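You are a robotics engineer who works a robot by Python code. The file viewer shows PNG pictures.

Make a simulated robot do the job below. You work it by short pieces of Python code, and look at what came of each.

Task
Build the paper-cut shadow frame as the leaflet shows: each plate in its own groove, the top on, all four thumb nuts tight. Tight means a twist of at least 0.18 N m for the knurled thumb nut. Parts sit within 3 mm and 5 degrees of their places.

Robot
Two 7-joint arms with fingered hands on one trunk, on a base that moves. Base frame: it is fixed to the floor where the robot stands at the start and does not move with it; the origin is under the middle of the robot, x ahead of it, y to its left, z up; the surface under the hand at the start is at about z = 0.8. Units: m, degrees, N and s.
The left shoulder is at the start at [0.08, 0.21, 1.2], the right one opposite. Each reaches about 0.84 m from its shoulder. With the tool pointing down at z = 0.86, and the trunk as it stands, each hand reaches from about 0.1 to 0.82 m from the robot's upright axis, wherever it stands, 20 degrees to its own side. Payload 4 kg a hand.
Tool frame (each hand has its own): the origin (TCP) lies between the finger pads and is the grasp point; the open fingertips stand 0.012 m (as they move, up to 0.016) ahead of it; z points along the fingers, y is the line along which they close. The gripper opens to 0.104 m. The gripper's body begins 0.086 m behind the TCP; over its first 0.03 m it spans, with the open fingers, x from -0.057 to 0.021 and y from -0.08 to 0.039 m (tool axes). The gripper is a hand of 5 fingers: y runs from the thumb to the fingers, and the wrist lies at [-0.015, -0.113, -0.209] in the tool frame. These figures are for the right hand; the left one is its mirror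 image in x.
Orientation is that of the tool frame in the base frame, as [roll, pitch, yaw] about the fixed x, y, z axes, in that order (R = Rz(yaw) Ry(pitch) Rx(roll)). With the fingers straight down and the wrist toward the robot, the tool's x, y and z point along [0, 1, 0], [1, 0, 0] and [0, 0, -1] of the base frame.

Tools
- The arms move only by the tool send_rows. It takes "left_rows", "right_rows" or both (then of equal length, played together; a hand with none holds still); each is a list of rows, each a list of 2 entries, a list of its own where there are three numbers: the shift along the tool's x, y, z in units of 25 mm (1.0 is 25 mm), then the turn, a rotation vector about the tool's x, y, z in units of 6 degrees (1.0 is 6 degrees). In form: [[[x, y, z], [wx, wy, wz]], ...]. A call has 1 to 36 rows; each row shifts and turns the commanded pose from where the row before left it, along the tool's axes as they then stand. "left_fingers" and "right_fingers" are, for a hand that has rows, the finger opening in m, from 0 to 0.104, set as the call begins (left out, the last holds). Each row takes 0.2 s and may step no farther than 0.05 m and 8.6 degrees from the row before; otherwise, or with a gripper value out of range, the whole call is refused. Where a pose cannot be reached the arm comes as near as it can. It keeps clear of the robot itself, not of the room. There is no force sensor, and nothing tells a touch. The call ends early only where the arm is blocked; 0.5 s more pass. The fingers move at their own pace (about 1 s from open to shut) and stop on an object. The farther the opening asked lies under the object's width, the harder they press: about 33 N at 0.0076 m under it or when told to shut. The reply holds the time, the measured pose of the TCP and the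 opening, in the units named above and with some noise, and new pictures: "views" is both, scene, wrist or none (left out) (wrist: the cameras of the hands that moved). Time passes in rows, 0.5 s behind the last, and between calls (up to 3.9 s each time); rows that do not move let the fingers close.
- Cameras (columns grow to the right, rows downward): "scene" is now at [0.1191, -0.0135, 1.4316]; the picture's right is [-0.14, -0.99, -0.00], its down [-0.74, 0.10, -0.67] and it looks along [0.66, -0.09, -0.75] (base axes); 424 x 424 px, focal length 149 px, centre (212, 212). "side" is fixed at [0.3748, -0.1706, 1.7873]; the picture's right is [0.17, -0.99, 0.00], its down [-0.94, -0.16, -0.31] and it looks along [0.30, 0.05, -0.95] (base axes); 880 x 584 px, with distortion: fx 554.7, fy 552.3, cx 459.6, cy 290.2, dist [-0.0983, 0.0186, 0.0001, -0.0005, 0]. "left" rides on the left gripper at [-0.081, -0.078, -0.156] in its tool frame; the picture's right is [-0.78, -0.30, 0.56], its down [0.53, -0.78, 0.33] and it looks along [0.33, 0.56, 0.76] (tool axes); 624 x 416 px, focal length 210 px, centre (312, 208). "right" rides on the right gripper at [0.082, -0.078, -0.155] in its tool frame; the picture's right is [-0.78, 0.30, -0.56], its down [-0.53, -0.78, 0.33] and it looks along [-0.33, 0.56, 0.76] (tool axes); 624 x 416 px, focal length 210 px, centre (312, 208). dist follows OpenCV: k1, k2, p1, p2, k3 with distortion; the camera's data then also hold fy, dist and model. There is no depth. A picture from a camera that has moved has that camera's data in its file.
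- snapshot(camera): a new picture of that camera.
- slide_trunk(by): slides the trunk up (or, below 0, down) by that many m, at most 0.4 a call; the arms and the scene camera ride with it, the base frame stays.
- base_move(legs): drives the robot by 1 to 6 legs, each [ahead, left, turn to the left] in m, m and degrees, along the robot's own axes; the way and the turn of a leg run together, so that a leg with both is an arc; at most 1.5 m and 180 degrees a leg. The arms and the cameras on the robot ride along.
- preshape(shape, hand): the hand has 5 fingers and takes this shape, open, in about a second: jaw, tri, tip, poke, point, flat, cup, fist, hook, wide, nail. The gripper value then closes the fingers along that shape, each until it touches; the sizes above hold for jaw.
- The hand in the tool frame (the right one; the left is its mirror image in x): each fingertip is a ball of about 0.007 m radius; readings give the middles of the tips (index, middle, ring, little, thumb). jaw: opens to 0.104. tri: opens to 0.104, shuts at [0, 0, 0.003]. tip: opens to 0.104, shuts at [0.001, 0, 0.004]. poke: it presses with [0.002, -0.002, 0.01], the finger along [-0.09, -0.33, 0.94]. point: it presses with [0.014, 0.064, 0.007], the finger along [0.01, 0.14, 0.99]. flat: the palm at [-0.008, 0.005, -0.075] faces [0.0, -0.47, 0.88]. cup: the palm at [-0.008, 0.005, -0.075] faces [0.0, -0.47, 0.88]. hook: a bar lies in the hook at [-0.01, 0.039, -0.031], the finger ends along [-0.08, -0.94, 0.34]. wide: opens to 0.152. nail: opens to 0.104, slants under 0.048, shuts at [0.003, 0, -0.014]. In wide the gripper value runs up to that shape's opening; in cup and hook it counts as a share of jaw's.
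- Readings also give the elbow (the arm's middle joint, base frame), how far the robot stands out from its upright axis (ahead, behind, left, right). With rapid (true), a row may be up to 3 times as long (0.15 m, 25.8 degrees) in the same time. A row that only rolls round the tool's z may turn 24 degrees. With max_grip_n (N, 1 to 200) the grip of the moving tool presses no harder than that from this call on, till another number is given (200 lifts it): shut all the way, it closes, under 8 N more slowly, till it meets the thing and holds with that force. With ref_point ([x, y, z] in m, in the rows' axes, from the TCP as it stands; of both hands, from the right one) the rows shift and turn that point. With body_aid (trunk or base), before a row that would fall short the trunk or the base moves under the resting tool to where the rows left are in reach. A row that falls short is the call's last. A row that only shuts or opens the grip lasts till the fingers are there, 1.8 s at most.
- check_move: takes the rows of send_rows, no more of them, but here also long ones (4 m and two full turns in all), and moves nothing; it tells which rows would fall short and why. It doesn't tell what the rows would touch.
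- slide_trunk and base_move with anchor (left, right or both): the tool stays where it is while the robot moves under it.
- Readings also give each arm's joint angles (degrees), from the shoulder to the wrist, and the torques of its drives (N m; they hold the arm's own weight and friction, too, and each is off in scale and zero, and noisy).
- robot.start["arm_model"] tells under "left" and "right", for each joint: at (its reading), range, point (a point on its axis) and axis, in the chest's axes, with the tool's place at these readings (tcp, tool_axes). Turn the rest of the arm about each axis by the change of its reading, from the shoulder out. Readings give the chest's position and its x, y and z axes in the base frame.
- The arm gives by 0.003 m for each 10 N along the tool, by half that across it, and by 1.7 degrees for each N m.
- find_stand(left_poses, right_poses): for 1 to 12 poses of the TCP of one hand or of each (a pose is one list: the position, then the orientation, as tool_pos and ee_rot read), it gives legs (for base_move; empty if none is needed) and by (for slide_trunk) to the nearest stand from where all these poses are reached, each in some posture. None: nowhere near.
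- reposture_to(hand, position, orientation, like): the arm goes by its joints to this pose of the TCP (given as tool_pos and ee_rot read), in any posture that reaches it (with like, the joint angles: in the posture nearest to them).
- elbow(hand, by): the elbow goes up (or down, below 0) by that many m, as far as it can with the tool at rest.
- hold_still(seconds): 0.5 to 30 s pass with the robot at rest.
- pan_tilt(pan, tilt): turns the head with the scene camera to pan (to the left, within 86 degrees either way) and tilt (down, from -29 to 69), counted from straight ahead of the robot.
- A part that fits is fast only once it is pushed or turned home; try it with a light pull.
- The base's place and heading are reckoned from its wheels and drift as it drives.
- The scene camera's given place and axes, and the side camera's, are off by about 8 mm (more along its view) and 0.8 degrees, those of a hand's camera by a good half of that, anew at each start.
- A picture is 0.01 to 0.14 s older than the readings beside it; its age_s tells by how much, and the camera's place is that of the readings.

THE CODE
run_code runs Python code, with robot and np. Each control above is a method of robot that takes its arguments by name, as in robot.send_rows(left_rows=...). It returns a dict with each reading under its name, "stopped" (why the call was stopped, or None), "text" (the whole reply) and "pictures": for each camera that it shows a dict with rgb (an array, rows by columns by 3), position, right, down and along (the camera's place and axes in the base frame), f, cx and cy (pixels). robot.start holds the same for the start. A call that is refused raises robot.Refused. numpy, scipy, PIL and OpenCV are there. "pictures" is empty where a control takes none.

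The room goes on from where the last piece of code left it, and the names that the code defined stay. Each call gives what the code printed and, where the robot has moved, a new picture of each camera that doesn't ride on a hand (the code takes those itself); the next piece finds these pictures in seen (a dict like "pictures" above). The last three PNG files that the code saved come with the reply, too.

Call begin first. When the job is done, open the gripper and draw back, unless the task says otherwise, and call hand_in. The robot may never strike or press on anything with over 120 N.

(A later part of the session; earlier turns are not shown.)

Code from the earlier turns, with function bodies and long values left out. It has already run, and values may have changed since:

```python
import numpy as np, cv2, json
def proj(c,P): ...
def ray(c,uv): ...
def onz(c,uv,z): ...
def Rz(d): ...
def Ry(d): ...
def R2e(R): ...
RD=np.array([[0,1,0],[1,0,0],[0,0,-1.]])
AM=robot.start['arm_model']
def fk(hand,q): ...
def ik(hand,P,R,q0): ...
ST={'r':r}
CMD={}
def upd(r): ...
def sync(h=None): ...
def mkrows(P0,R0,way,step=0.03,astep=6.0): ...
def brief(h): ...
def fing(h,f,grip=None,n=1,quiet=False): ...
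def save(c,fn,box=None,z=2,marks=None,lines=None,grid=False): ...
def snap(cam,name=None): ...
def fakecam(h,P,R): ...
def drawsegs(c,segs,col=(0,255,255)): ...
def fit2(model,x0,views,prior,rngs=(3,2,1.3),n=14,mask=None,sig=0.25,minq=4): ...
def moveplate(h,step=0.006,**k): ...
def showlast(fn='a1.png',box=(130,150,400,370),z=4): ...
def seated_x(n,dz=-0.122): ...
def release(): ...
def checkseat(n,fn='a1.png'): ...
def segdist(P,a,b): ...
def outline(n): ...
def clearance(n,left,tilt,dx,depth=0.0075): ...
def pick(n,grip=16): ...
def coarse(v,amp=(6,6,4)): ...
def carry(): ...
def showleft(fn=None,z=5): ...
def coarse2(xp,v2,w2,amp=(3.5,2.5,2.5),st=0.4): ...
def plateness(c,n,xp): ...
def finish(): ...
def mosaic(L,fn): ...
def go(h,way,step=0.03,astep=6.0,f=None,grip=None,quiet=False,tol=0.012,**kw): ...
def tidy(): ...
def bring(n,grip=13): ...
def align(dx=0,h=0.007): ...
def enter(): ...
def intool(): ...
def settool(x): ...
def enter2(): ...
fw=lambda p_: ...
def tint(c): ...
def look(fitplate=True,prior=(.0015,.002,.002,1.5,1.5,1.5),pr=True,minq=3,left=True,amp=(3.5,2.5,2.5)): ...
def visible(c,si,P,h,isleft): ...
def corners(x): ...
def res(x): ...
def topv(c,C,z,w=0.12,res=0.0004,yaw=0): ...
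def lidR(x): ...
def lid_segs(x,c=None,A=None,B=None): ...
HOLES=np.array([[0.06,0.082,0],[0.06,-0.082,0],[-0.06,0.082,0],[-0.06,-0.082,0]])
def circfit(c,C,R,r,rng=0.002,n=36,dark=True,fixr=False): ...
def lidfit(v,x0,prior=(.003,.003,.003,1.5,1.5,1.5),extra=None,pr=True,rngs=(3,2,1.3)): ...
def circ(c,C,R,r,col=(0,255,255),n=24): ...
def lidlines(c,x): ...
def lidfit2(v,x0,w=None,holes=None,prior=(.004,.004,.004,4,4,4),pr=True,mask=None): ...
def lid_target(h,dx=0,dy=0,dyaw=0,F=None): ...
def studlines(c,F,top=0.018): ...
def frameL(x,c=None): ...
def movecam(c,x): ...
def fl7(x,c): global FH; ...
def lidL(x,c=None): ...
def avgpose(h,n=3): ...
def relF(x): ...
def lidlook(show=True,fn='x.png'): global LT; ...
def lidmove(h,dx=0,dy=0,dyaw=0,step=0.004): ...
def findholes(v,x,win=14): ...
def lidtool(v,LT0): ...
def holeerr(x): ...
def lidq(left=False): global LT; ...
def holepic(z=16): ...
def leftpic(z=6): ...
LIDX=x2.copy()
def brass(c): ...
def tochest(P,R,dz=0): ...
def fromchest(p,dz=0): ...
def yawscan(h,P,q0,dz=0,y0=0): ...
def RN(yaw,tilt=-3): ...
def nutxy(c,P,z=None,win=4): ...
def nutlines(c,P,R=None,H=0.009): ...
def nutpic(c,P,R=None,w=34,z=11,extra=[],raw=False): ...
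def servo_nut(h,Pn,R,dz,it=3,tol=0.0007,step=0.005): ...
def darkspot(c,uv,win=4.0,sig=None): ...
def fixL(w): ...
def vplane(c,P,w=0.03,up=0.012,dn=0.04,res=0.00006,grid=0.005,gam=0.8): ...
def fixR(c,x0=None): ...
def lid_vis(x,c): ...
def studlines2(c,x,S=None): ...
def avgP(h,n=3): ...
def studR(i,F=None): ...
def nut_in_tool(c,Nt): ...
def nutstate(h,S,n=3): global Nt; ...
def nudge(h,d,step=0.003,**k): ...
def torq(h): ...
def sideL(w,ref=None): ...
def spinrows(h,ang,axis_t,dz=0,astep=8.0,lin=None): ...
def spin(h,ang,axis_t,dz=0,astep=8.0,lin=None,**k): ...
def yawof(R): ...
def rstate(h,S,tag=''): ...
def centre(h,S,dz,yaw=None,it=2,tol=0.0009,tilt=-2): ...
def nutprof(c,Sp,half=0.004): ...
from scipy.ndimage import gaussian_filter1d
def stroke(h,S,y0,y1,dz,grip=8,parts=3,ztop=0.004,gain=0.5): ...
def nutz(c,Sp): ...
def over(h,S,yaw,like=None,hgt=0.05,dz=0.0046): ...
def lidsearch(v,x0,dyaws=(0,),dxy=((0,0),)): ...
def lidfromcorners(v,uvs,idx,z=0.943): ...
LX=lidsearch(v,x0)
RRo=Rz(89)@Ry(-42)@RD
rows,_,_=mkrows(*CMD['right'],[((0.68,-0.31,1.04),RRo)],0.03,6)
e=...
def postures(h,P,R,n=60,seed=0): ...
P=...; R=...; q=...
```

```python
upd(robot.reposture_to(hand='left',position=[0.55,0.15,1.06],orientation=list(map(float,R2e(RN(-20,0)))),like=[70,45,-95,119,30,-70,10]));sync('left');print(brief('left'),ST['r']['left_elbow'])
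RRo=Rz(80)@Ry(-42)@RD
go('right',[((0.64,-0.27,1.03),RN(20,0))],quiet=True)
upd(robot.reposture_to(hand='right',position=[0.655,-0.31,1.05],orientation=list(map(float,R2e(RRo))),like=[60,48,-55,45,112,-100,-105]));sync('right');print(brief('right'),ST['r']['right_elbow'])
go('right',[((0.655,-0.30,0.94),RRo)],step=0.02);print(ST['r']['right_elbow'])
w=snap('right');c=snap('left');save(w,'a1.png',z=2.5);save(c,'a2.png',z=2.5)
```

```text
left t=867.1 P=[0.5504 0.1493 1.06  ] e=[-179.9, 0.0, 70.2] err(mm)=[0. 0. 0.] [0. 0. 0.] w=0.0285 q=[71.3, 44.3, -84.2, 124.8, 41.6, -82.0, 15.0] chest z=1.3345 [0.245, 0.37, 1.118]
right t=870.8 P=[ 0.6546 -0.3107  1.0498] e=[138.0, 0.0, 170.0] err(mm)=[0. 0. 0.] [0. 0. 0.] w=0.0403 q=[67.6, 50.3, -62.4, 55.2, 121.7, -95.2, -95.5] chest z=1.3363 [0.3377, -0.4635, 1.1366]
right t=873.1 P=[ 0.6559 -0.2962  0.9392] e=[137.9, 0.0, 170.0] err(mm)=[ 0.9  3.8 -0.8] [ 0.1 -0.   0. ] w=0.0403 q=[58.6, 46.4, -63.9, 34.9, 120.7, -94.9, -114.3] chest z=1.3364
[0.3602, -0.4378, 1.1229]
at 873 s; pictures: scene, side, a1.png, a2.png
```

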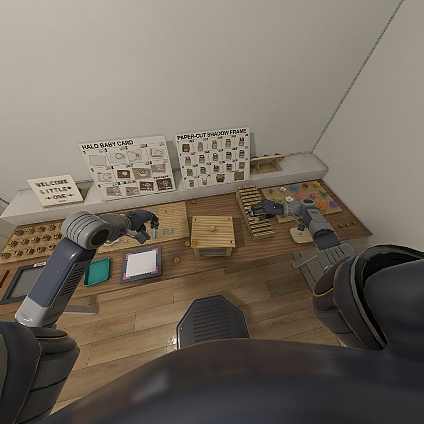

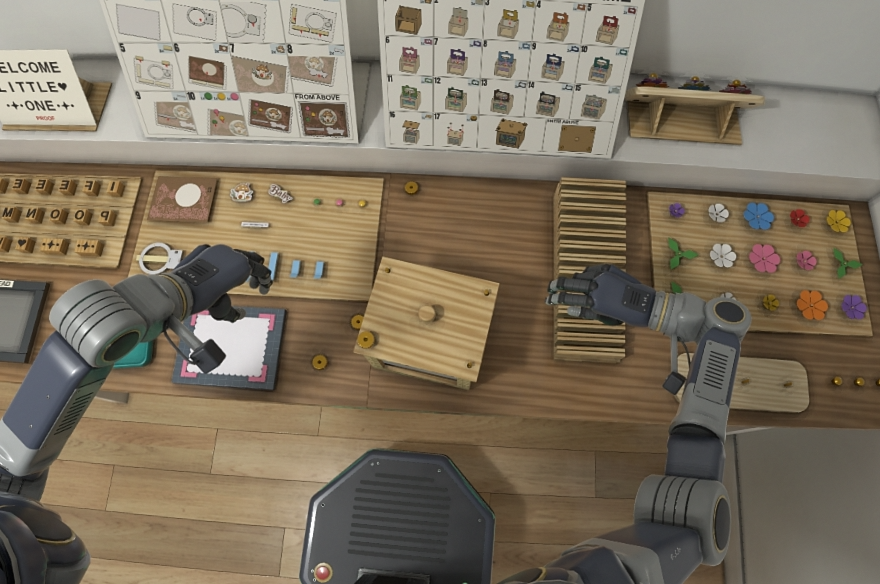

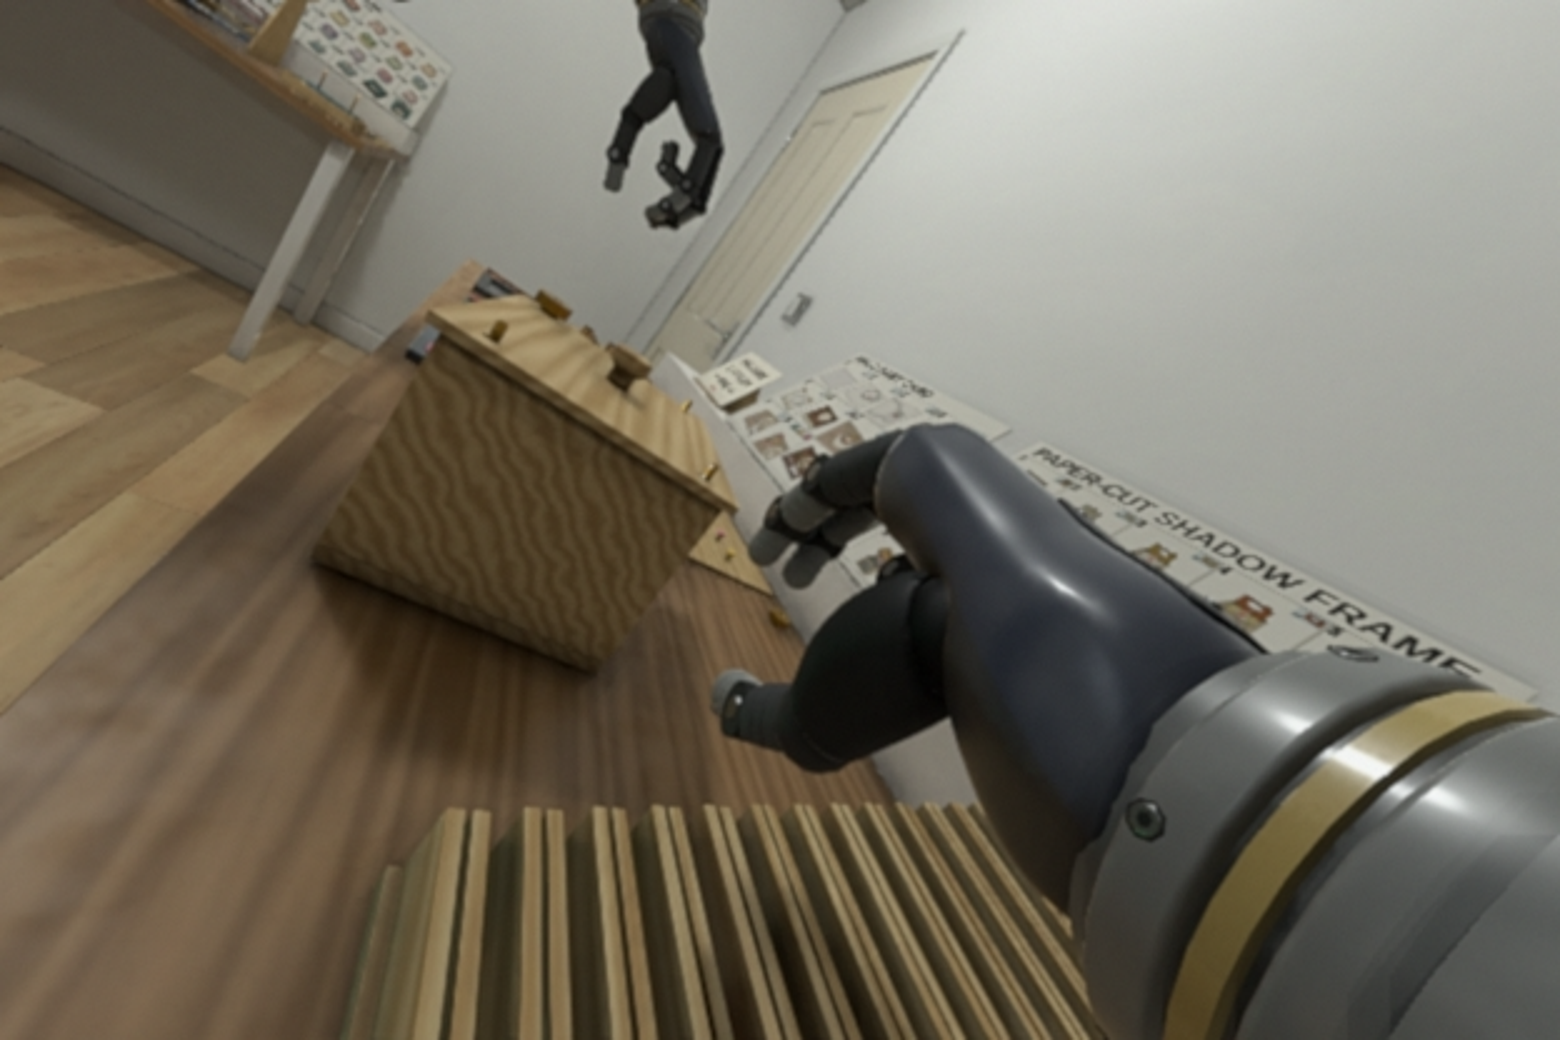

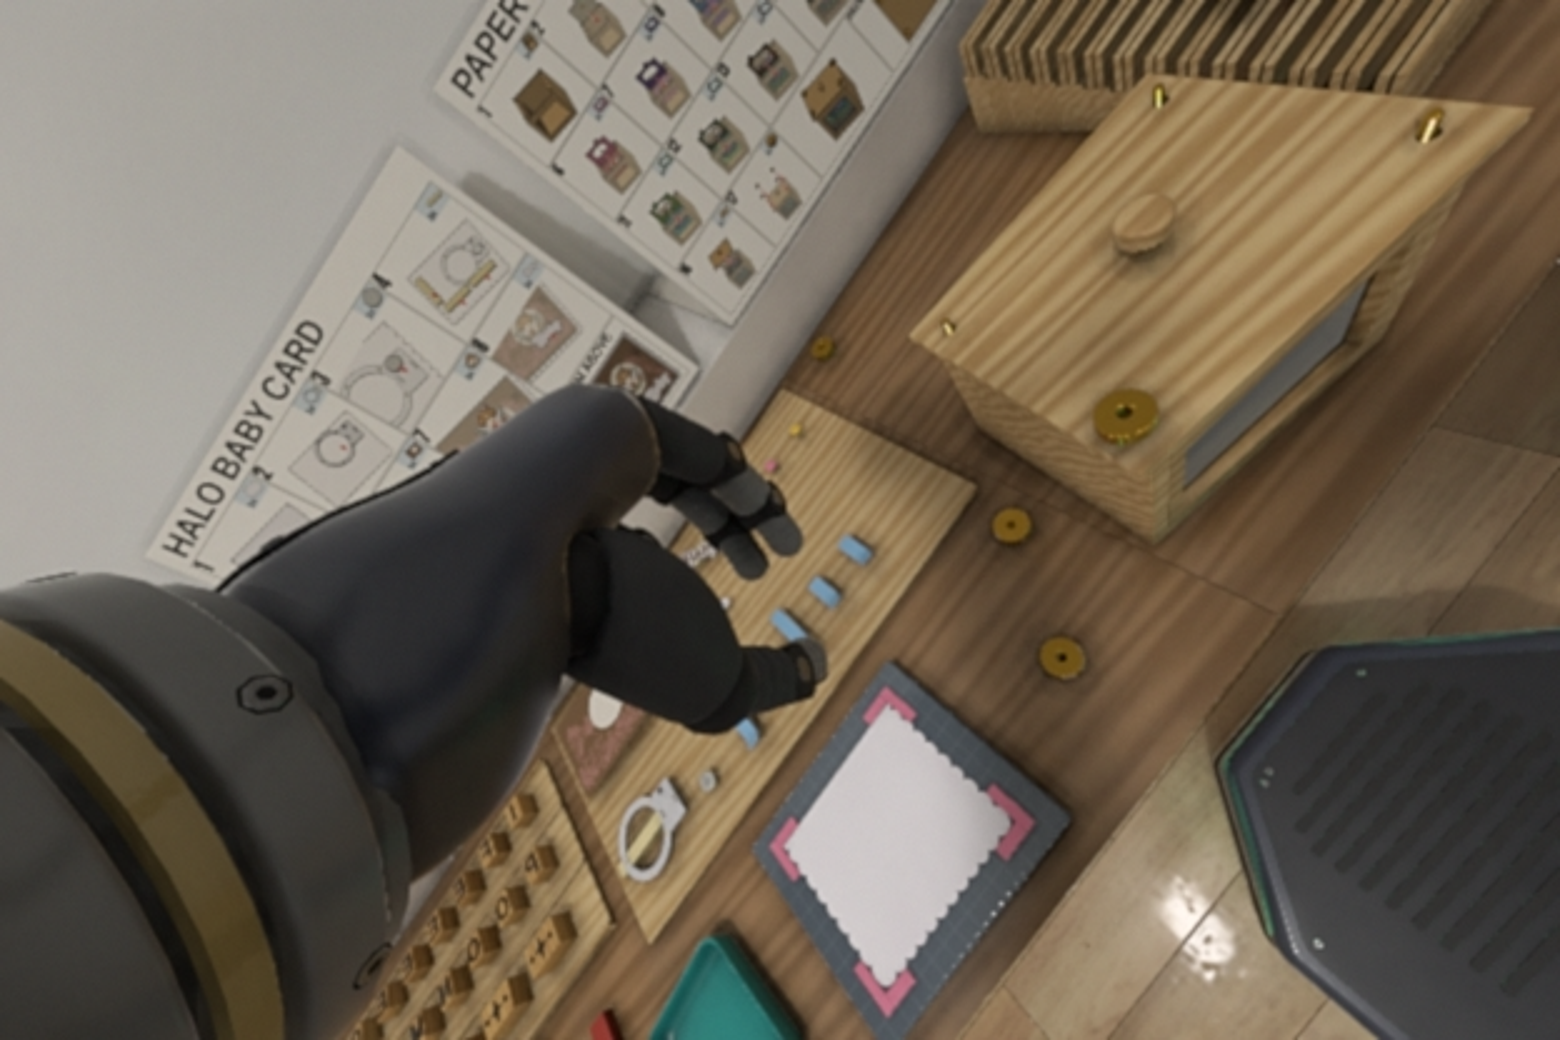

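```python
LXL,inf=fit2(lambda x,c:lid_segs(x),LX+[-0.0007,-0.0007,0.0009,0.2,0,0],[c],np.array([.002,.002,.001,.3,.1,.1]),n=24);print(LXL.round(4),inf['inl'],inf['n'],((LXL-LX)*[1000,1000,1000,1,1,1]).round(1))
Pn,q=nutxy(c,np.array([0.5165,0.1008,0.8139]));print(Pn,q)
NOFF=np.array([0,-0.001,0])
def approach_nut(h,Pn,R,via=None):
    go(h,(via or [])+[((Pn[0],Pn[1],1.0),R),(Pn+[0,0,0.05],R,0.025)],f=0.045,quiet=True)
    c=snap(h);Pn,q=nutxy(c,Pn,win=5);print(Pn.round(4),round(float(q),2))
    nudge(h,Pn+[0,0,0.018]-R@NOFF-c['Pt'],0.012)
    c=snap(h);Pn,q=nutxy(c,Pn);d=Pn+[0,0,0.005]-R@NOFF-c['Pt'];print(Pn.round(4),d.round(4));nudge(h,d,0.005)
    for k in range(2):
        c=snap(h);Pn,q=nutxy(c,Pn);d=Pn+[0,0,0.0005]-R@NOFF-c['Pt'];print(Pn.round(4),(d*1000).round(1),torq(h))
        if np.linalg.norm(d)<0.0011: break
        nudge(h,d*[0.7,0.7,1 if k==0 else 0.7])
    c=snap(h);Pn,q=nutxy(c,Pn);print('in tool',(c['Rt'].T@(Pn-c['Pt'])*1000).round(1),c['tips'][[0,1,4]].tolist(),torq(h));return Pn,c
Pn,c=approach_nut('left',Pn,RN(-20,-2));mosaic([nutpic(c,Pn,w=50,z=8)],'x.png')
```

```text
[ 0.598  -0.0879  0.9435 -3.8763 -0.0196 -0.0083] 83 92 [ 1.  -0.5  1.   0.3 -0.   0. ]
[0.5166 0.0996 0.8139] -0.2139473
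[0.5156 0.0999 0.8139] -0.31
[0.5154 0.0988 0.8139] [-0.     -0.0005 -0.0119]
[0.5154 0.0992 0.8139] [-0.   2.4 -5.5] [-0.01  4.27  2.76  4.63 -0.29  0.48  0.14]
[0.5159 0.0995 0.8139] [0.2 1.  0.7] [ 0.11  4.95  2.83  4.85 -0.32  0.45  0.14]
in tool [ 0.1 -0.7  0.4] [[-0.0086, 0.0302, 0.0038], [0.009, 0.0293, 0.0051], [0.0001, -0.0298, 0.0034]] [-0.56  5.    3.41  4.49 -0.13  0.55  0.05]
at 879 s; pictures: scene, side, x.png
```

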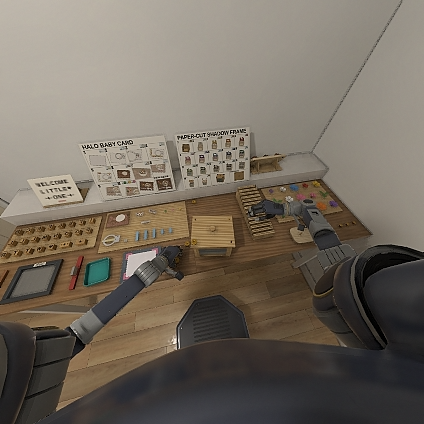

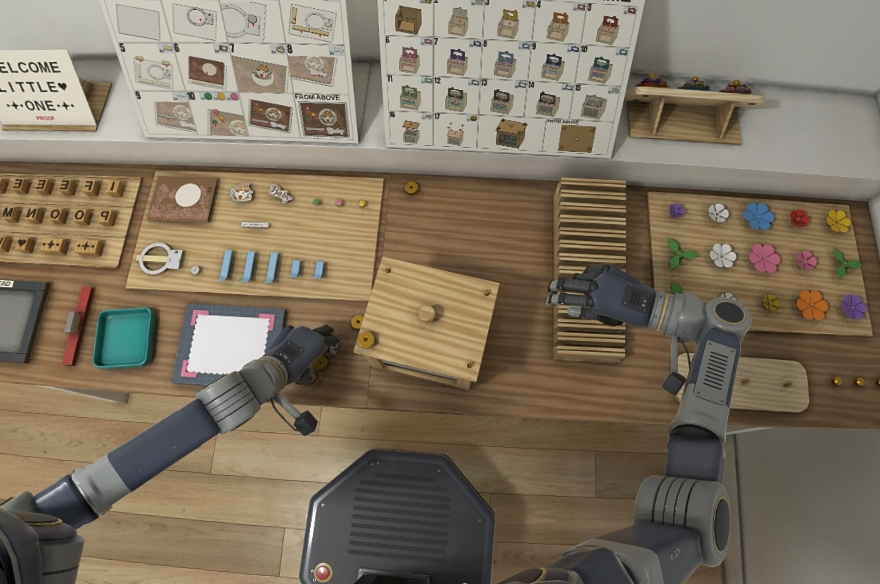

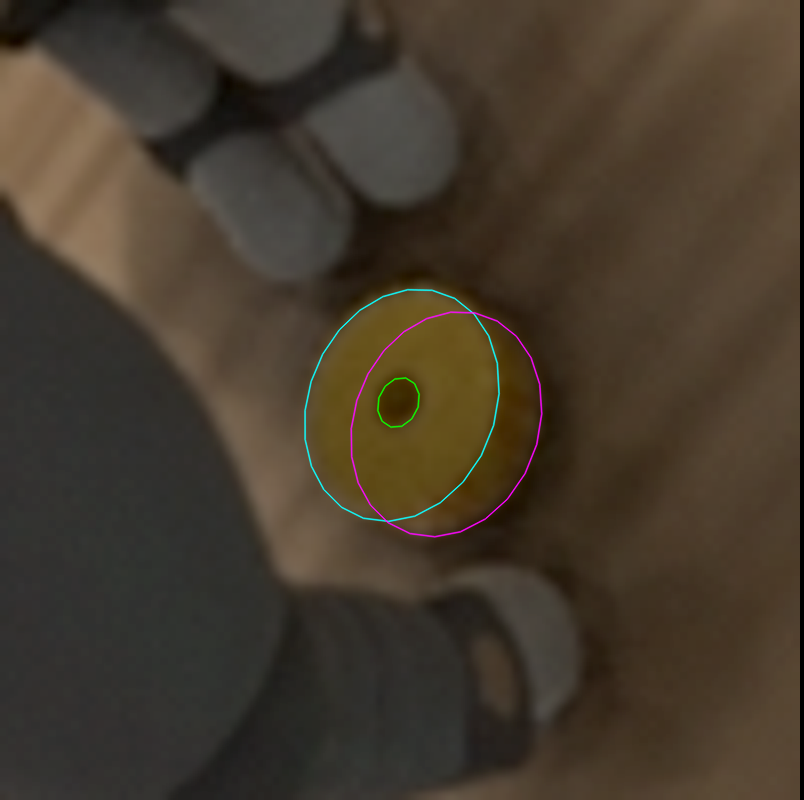

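```python
def grab_nut(h):
    fing(h,0.0,grip=8,n=2,quiet=True);nudge(h,[0,0,0.024],0.008);c=snap(h)
    N,q=nut_in_tool(c,np.array([0,-0.0035,-0.0003]));print('nut in tool',(N*1000).round(1),round(float(q),2),c['tips'][[0,1,4]].tolist());return N,c
def studof(X,i,dyaw=0.45): return np.array(X[:3])+Rz(X[3]+dyaw)@(HOLES[i]+[0,0,0.010])
Nt,c=grab_nut('left');A0=nutpic(c,c['Pt']+c['Rt']@Nt,w=45,z=7)
S=studof(LXL,3);SO=studof(LX,3);R=RN(-20,-2);P,_=CMD['left']
go('left',[((P[0],P[1],1.01),None,0.025),(np.r_[(S-R@Nt)[:2],1.01],R),(S-R@Nt+[0,0,0.030],R,0.01)])
e,c=nutstate('left',S);w=snap('right');A,ex=vplane(w,SO,up=0.04,dn=0.016,res=0.00008);print(ex)
mosaic([A0,nutpic(c,c['Pt']+c['Rt']@Nt,w=45,z=7,extra=circ(c,S,np.eye(3),0.0025,(255,0,0))+circ(c,S-[0,0,0.01],np.eye(3),0.0025,(255,0,0))),A],'x.png')
```

```text
nut in tool [-0.6 -0.7 -0.3] -0.39 [[-0.0094, 0.0149, 0.0041], [0.0086, 0.0142, 0.0038], [-0.0001, -0.0192, 0.0022]]
left t=886.5 P=[ 0.5333 -0.1646  0.9844] e=[178.0, -0.2, 69.7] err(mm)=[-0.7  1.2  1.2] [ 0.2 -0.1 -0.3] w=0.018 q=[-6.9, 37.8, -72.5, 96.3, 3.3, -85.6, 58.4] chest z=1.3349
t 887.5 nut bottom - stud top [-2.   1.  18.2] Nt [-1.  -1.3 -0.3] tips [[-9.4, 14.9, 4.1], [9.0, 14.0, 3.2], [-2.0, -18.6, 3.4]]
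[ 0.998   0.0638 -0.    ]
at 888 s; pictures: scene, side, x.png
```

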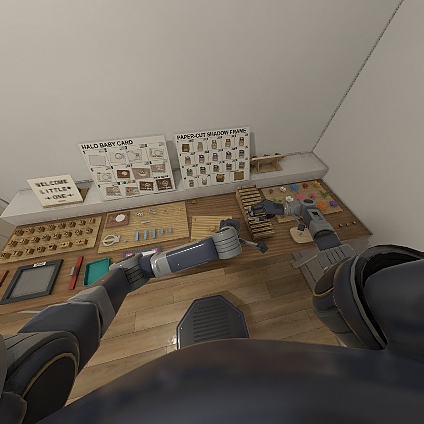

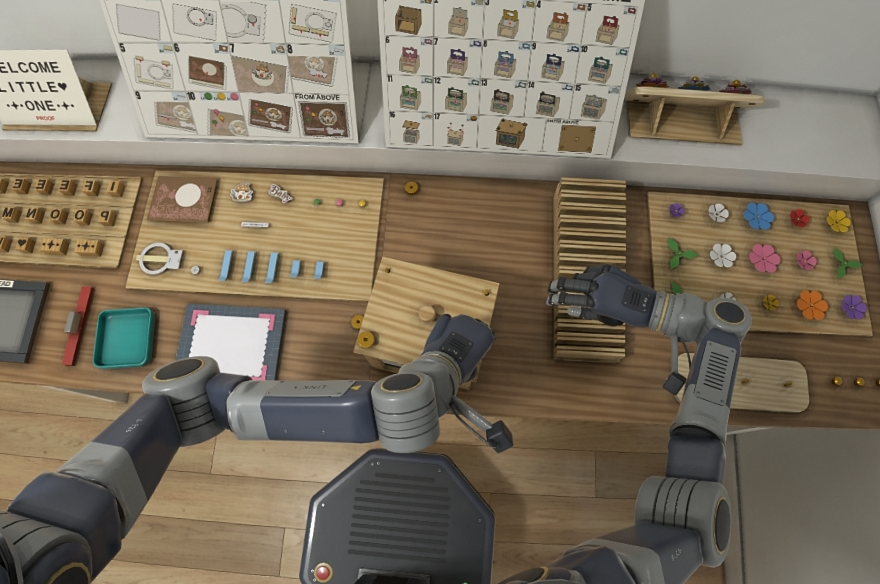

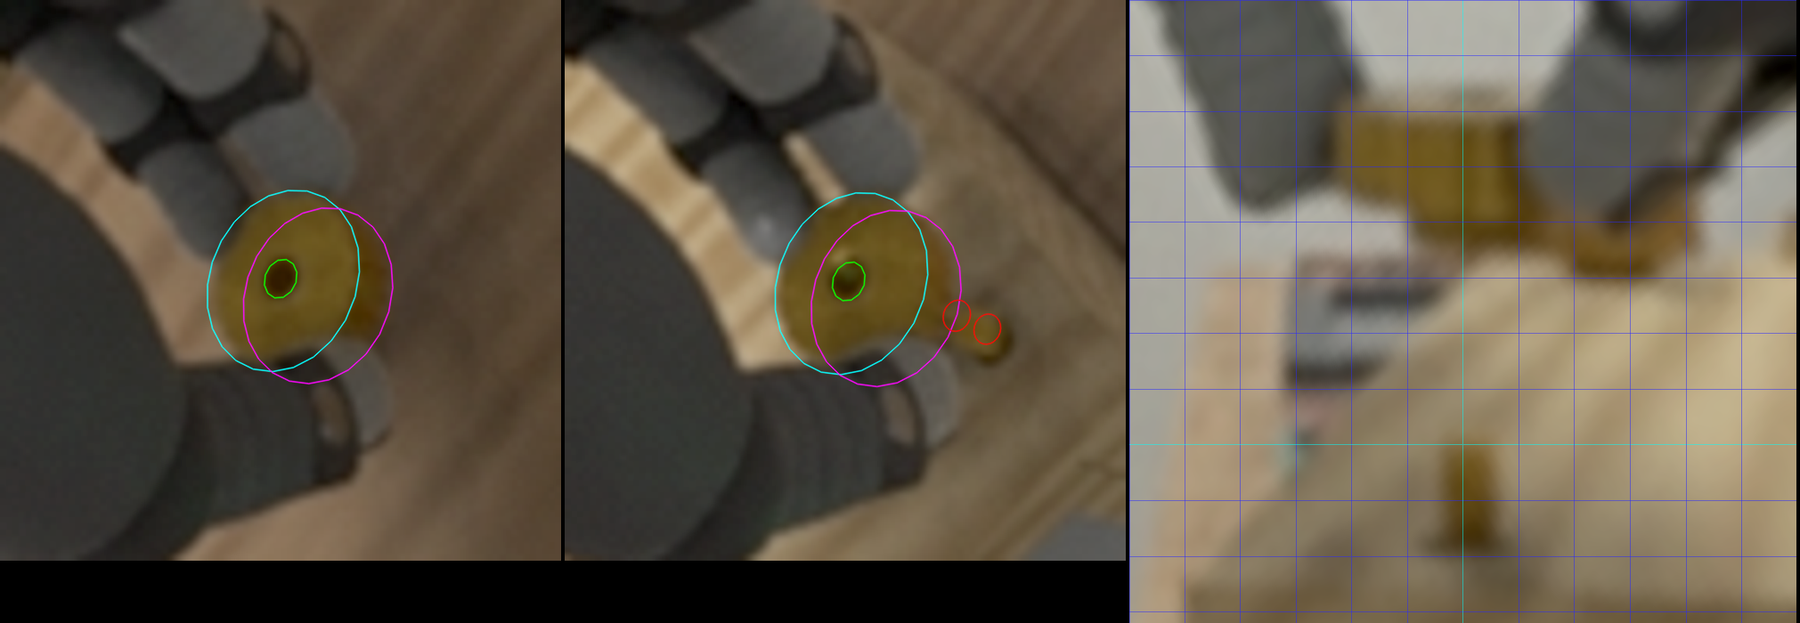

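```python
uv=proj(c,S-[0,0,0.005])[0];b=np.round(uv-14);A=save(c,None,(*b,*(b+28)),z=25);A=np.clip(255*(A/255.)**0.6,0,255).astype(np.uint8)
A2=save(c,None,(*b,*(b+28)),z=25,lines=circ(c,S,np.eye(3),0.0025,(255,0,0))+circ(c,S-[0,0,0.01],np.eye(3),0.0025,(255,0,0))+circ(c,S-[0,0,0.01],np.eye(3),0.0035,(0,255,255)));A2=np.clip(255*(A2/255.)**0.6,0,255).astype(np.uint8)
mosaic([A,A2],'a1.png');print(b,proj(c,[S,S+[0.001,0,0],S+[0,0.001,0]]))
x,inf=fit2(lambda x,c:lid_vis(x,c),LXL,[c],np.array([.002,.002,.001,.3,.1,.1]),n=24);print(((x-LXL)*[1000,1000,1000,1,1,1]).round(1),inf['inl'],inf['n'],(studof(x,3)-S)*1000)
save(c,'a2.png',(100,100,450,400),z=4,lines=drawsegs(c,lid_vis(x,c)))
```

```text
[318. 234.] [[329.815  246.5944]
 [329.2331 245.9287]
 [329.1616 247.3395]]
[ 0.5  0.2 -0.5 -0.1 -0.  -0. ] 20 26 [ 0.3381  0.3717 -0.5497]
at 888 s; pictures: a1.png, a2.png
```

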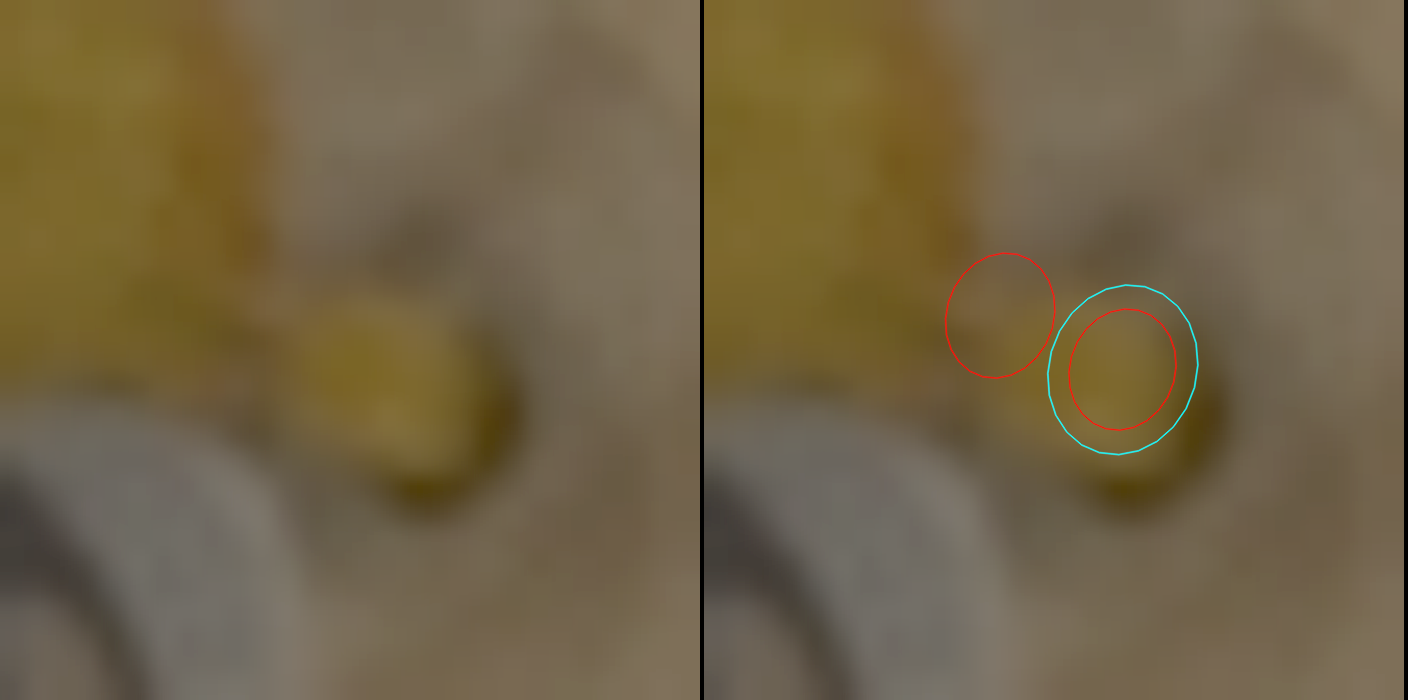

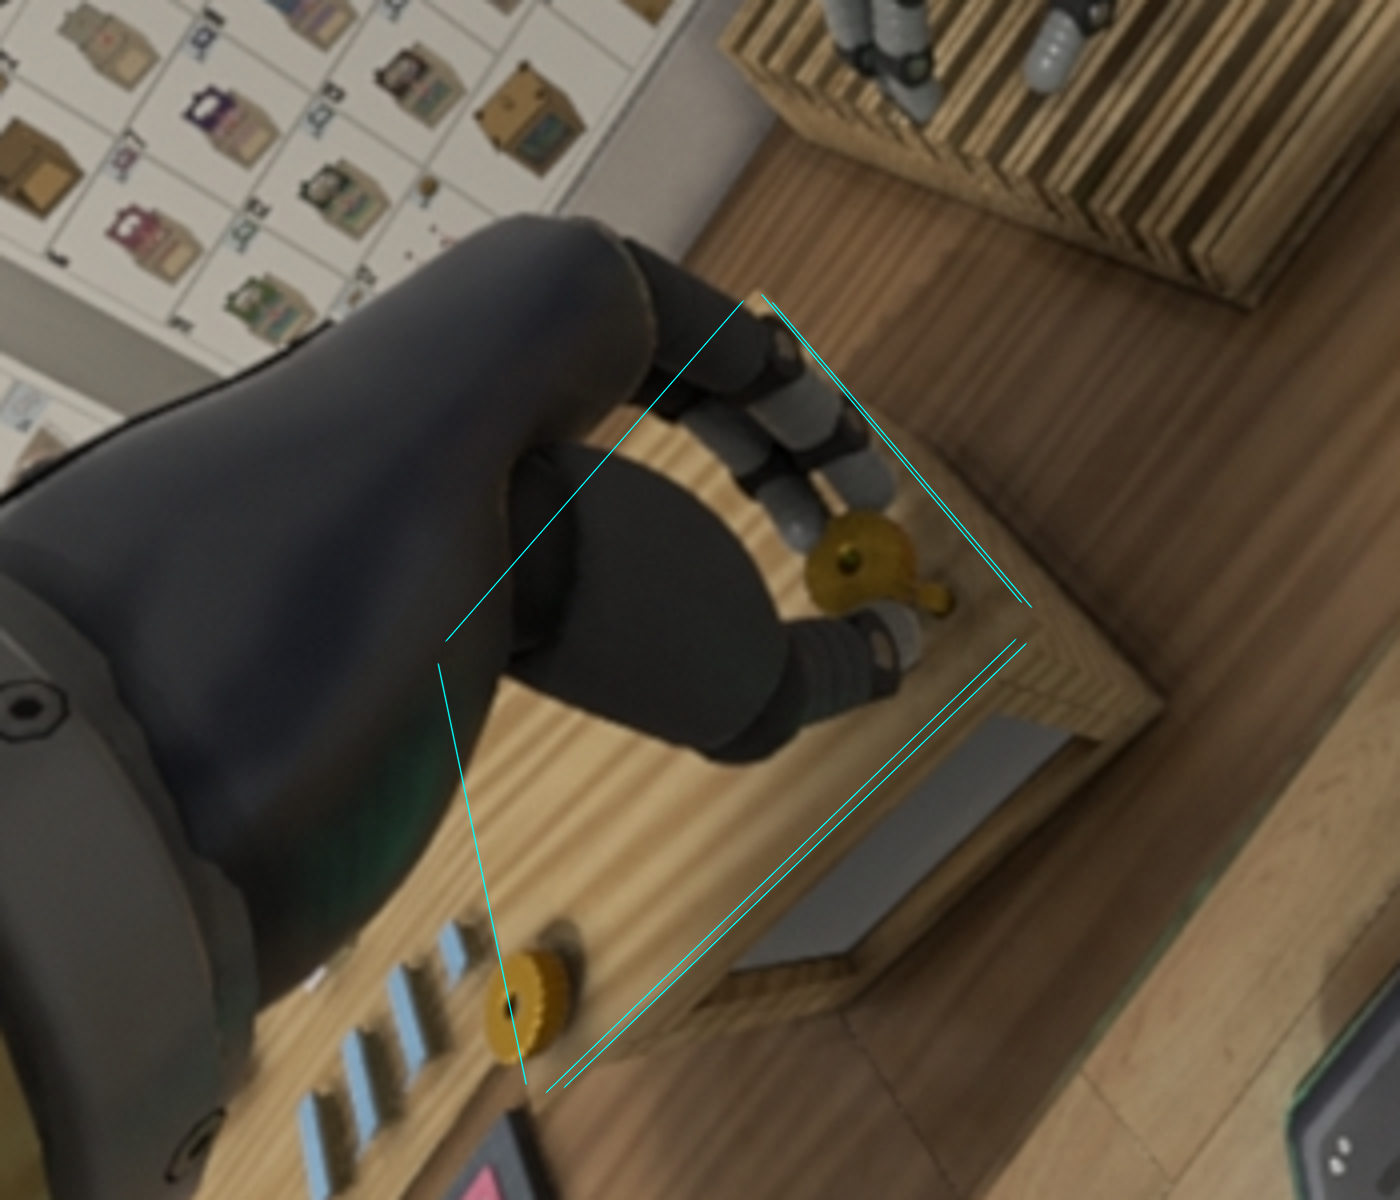

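```python
def nut_in_tool(c,Nt):
    Nd=Nt+[0,0,0.0012];uv,q=darkspot(c,proj(c,c['Pt']+c['Rt']@Nd)[0],4);r=c['Rt'].T@ray(c,uv);o=c['Rt'].T@(c['position']-c['Pt']);N=o+r*(Nd[2]-o[2])/r[2];N[2]=Nt[2];return N,q
Sb=onz(c,b+np.array([418,410])/25,S[2]-0.01);Nt,_=nut_in_tool(c,Nt);d=c['Pt']+c['Rt']@Nt-Sb;print(d*1000,(Sb-S)*1000)
e,c=nutstate('left',S,n=3)
S=S+np.r_[e[:2]-np.array([0.0009,0.0005]),0];print(S)
nudge('left',[-0.0009,-0.0005,-0.0150],0.005);e,c=nutstate('left',S)
w=snap('right');A,ex=vplane(w,SO,up=0.028,dn=0.016,res=0.00006);mosaic([A],'x.png')
```

```text
[ 0.0331  0.2543 41.2639] [ -1.2662   1.1355 -10.    ]
t 888.5 nut bottom - stud top [-1.2  1.4 18.3] Nt [-0.4 -0.6 -0.3] tips [[-9.4, 14.9, 4.1], [9.0, 14.0, 3.2], [-2.0, -18.6, 3.4]]
[ 0.5311 -0.1653  0.9535]
t 890.6 nut bottom - stud top [-0.4 -0.1  1.5] Nt [-0.2 -0.6 -0.3] tips [[-9.4, 14.9, 4.1], [9.2, 14.7, 4.1], [0.4, -19.2, 3.3]]
at 891 s; pictures: scene, side, x.png
```

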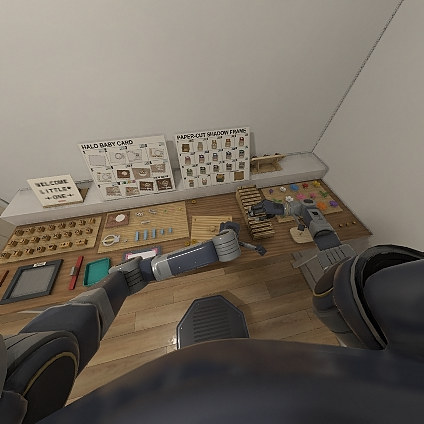

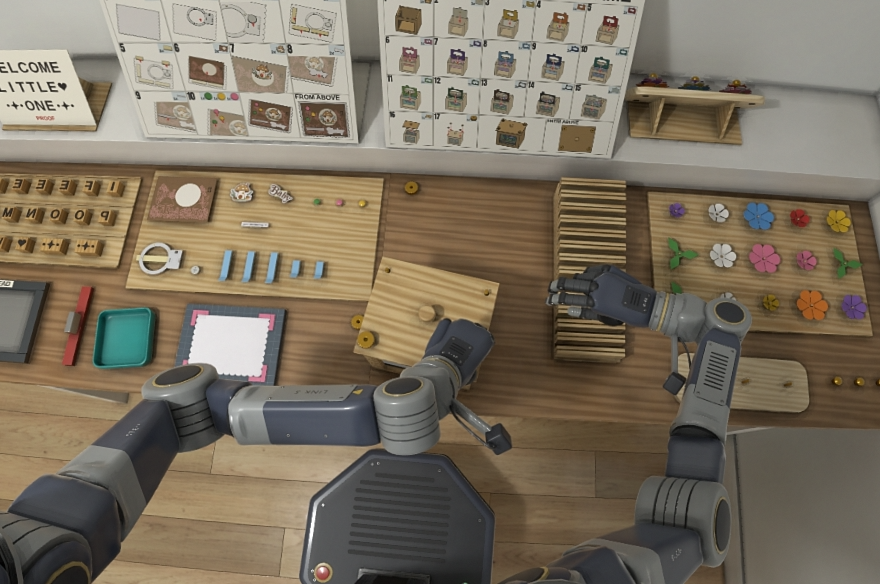

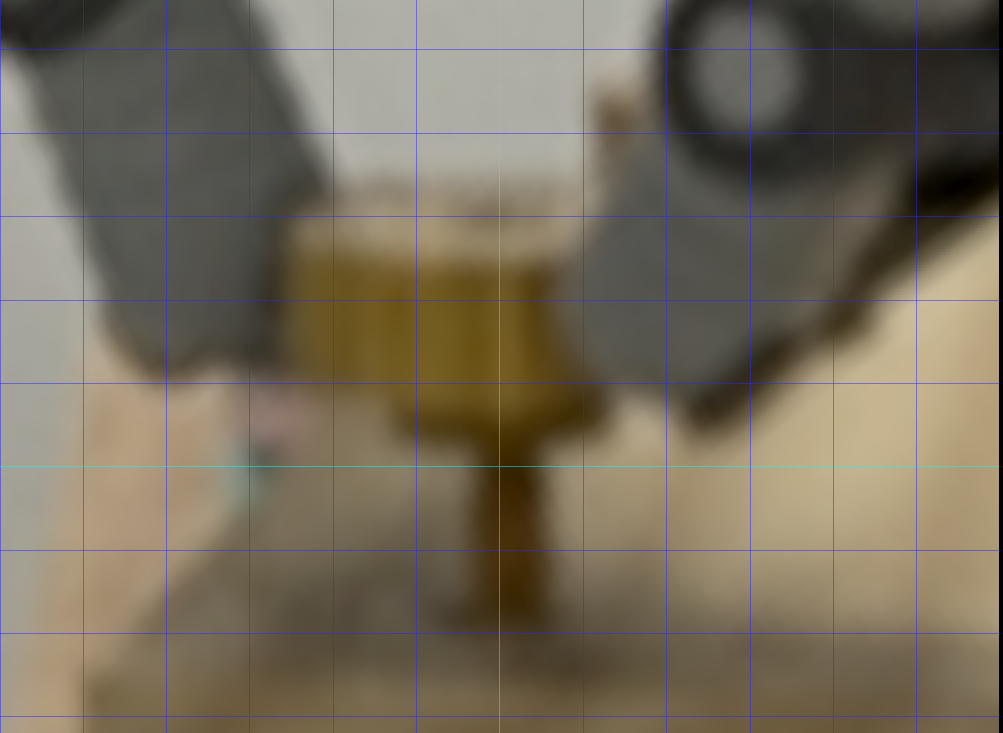

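```python
def slide_on(h,S,SO,obs,d=(0,0),tot=0.0,z0=0.0015):
    T0=torq(h);A=[]
    nudge(h,[d[0],d[1],-z0-0.0028],0.0015);e,c=nutstate(h,S,n=2);print((torq(h)-T0).round(2));A.append(vplane(snap(obs),SO,w=0.025,up=0.02,dn=0.016,res=0.00008)[0])
    if e[2]<-0.0016:
        nudge(h,[0,0,-0.0072-e[2]-0.0005],0.0015);e,c=nutstate(h,S,n=2);print((torq(h)-T0).round(2));A.append(vplane(snap(obs),SO,w=0.025,up=0.02,dn=0.016,res=0.00008)[0])
    mosaic(A,'x.png');return e
e=slide_on('left',S,SO,'right',(0.0003,0))
```

```text
t 892.1 nut bottom - stud top [-0.2 -1.  -2.2] Nt [-0.3 -0.2 -0.3] tips [[-9.4, 14.9, 4.1], [9.2, 14.7, 4.1], [0.4, -19.2, 3.3]]
[-0.23 -0.88 -0.49  0.05  0.4  -0.2  -0.01]
t 893.9 nut bottom - stud top [ 1.2 -0.1 -6.8] Nt [ 0.4  0.3 -0.3] tips [[-8.8, 15.3, 2.9], [9.6, 14.7, 4.0], [-0.6, -17.8, 3.3]]
[ 0.28 -1.27 -0.6  -0.52  0.15 -0.04 -0.03]
at 894 s; pictures: scene, side, x.png
```

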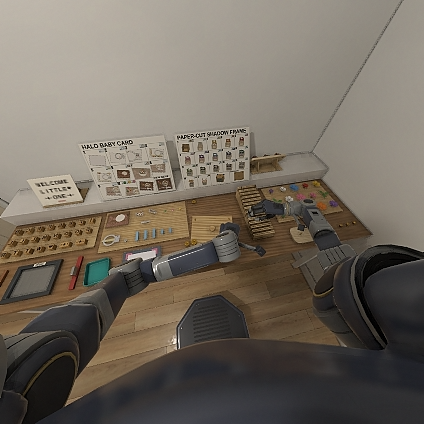

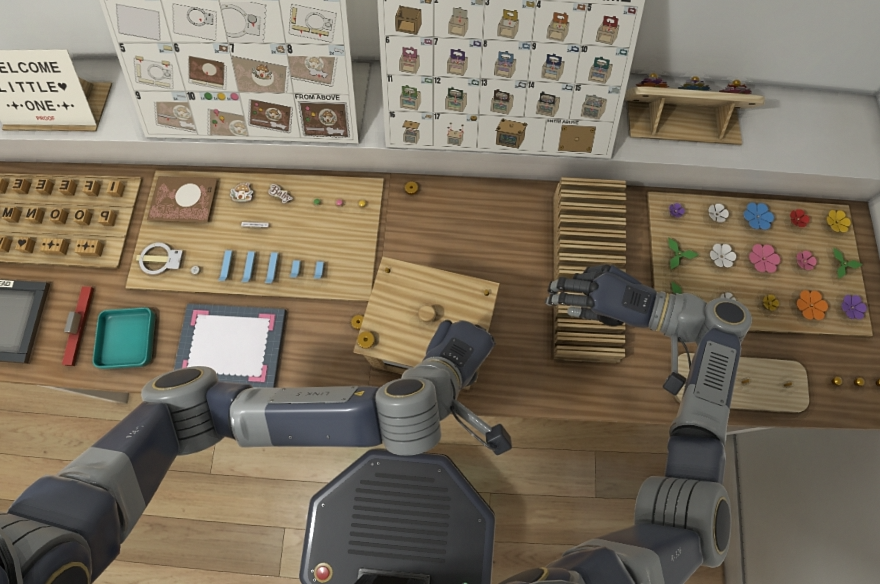

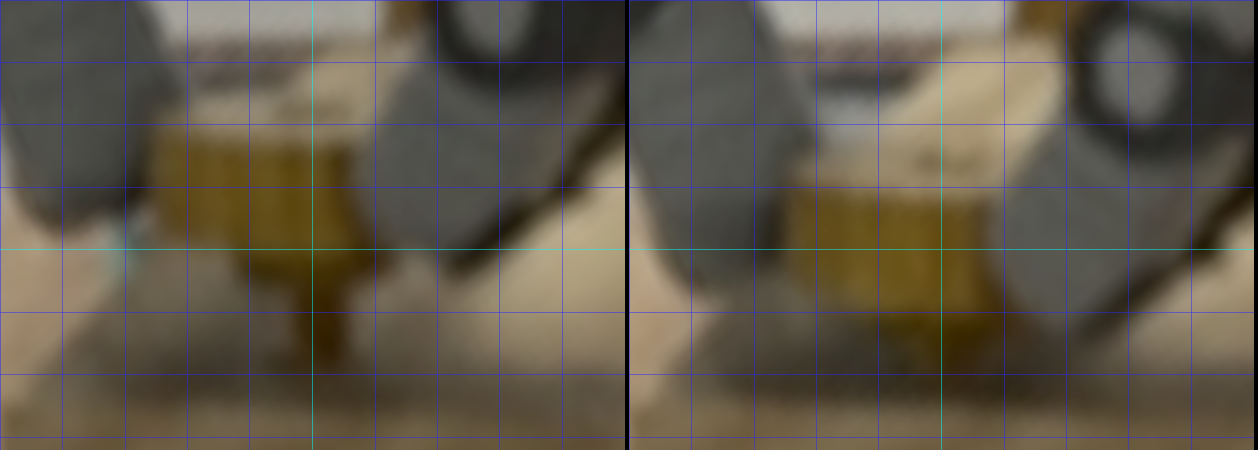

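```python
NtS=np.array([0,-0.0005,0.0]);TURN={2:1120+30,3:0,0:0,1:0}
P,R=avgP('left',2);S[:2]=(P+R@Nt)[:2];print(S)
for k in range(3): spin('left',-30,Nt,astep=6,dz=0.0001);rstate('left',S,'turn')
TURN[3]+=90;fing('left',0.040,n=1,quiet=True)
def nz(c,Sp):
    A=nutprof(c,Sp);z=12-(np.arange(len(A))+.5)*0.05;b=gaussian_filter1d(A[:,2],6);db=np.gradient(b);m1=(z>-2.5)&(z<7);return float(round(z[m1][db[m1].argmin()],2))
stroke('left',S,-5,-115,0.0046,ztop=0.0045);TURN[3]+=110
w=snap('right');print(nz(w,SO));mosaic([vplane(w,SO,w=0.03,up=0.02,dn=0.018,res=0.00008)[0]],'x.png');print(ST['r']['left_joint angles'])
```

```text
[ 0.5318 -0.1658  0.9535]
turn yaw -50.1/-50.0 e [-0.8  0.2  6.2] w 0.0188 tips [[-9.2, 13.6], [8.6, 13.6], [-0.8, -19.3]] q [8, 40, -82, 95, 23, -64, 27] T [-0.36  0.46  0.12]
turn yaw -80.1/-80.0 e [-0.8  0.3  6.5] w 0.0185 tips [[-8.8, 15.1], [8.6, 13.6], [-0.8, -19.3]] q [11, 50, -84, 87, 58, -54, -14] T [ 0.15  0.63 -0.01]
turn yaw -110.4/-110.0 e [0.3 0.6 6.4] w 0.0178 tips [[-8.8, 15.1], [8.8, 13.6], [0.3, -18.4]] q [3, 56, -79, 72, 86, -64, -57] T [0.72 0.55 0.09]
t 912.4 seen [0.9 1.2] e [[1.5, -0.2, 0.3], [-0.9, -0.3, 0.2], [-1.1, -0.7, -0.7]] lag [-0.4, -0.5, -0.6] -0.4 T7 [0.09 0.06 0.03] dT [-0.4  -0.42 -0.06] tips [[-9.3, 13.6], [9.4, 11.7], [0.1, -18.4]] q2 57.5
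3.67
[1.5, 57.5, -80.4, 69.2, 90.1, -65.2, -62.3]
at 912 s; pictures: scene, side, x.png
```

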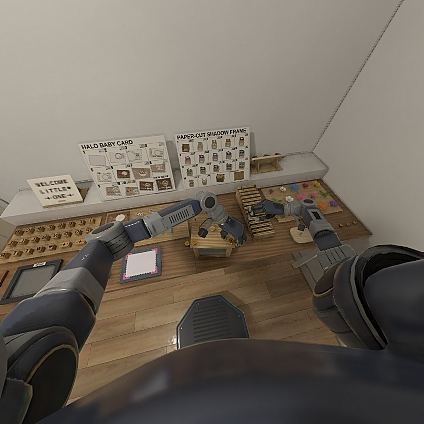

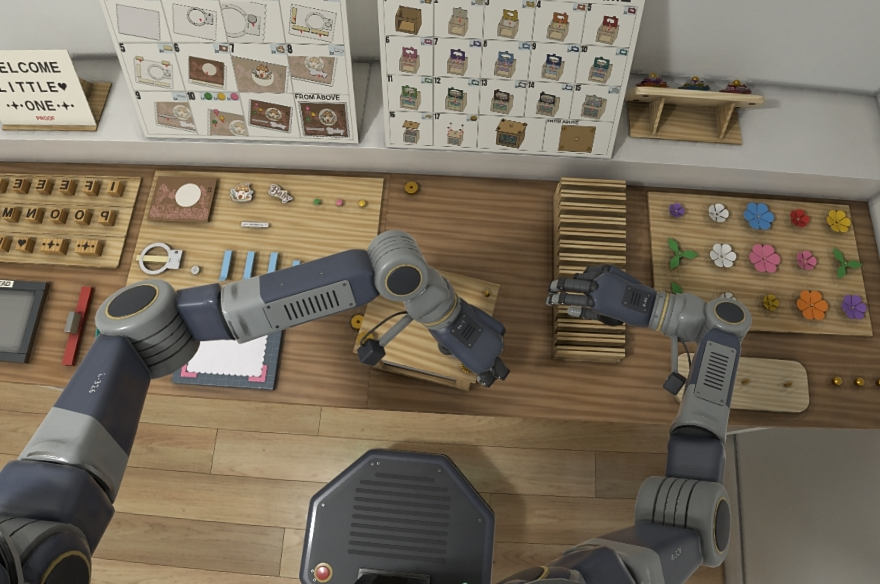

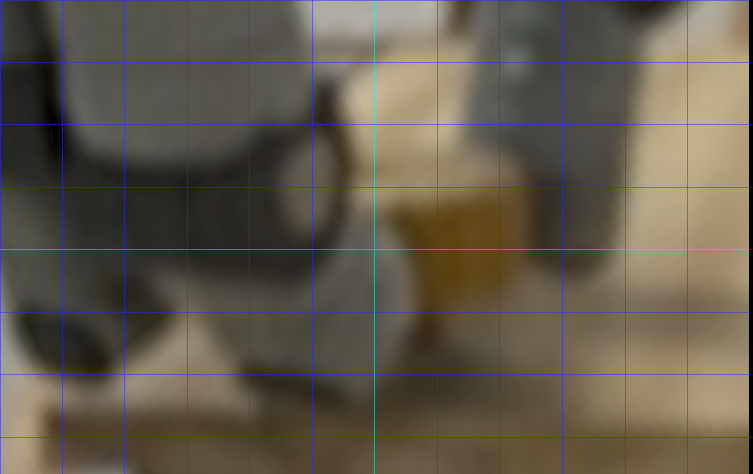

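```python
spin('left',95,NtS,dz=0.0003,astep=8);centre('left',S,0.0046,yaw=-20,it=2)
w0=snap('right');print('z',nz(w0,SO))
fing('left',0.0,grip=12,n=1,quiet=True)
D=np.array([0.0177,-0.0159,0]);nudge('left',D,0.002);S=S+D;rstate('left',S,'dragged');fing('left',0.040,n=1,quiet=True);rstate('left',S,'open')
nudge('left',[0,0,0.02],0.007);go('left',[((0.60,-0.09,1.01),RN(0,0))],quiet=True)
c=snap('left');LXL2=lidsearch(c,LIDX+[0.001,-0.0005,0.001,0.3,0,0],dyaws=(0,-1.5,1.5,-3),dxy=((0,0),(0.003,0),(-0.003,0),(0,0.003),(0,-0.003)))
print(((LXL2-LIDX)*[1000,1000,1000,1,1,1]).round(1));save(c,'a1.png',(170,100,520,416),z=3,lines=lidlines(c,LXL2))
```

```text
z 3.72
dragged yaw -20.1/-19.8 e [-2.4  1.5  3.6] w 0.0131 tips [[-8.4, 10.4], [8.8, 9.4], [0.0, -22.7]] q [-9, 40, -74, 88, 5, -80, 62] T [-1.55  0.69  0.17]
open yaw -20.0/-19.8 e [-0.9 -0.   4.8] w 0.0401 tips [[-8.6, 26.7], [9.2, 27.4], [-0.2, -27.8]] q [-9, 40, -74, 88, 5, -80, 62] T [-0.77  0.24  0.09]
lid [ 0.5986 -0.0975  0.9422  2.3745 -0.2471 -0.2236] 45 62
[-4.6 -2.8 -0.3 -1.5  0.   0. ]
at 924 s; pictures: scene, side, a1.png
```

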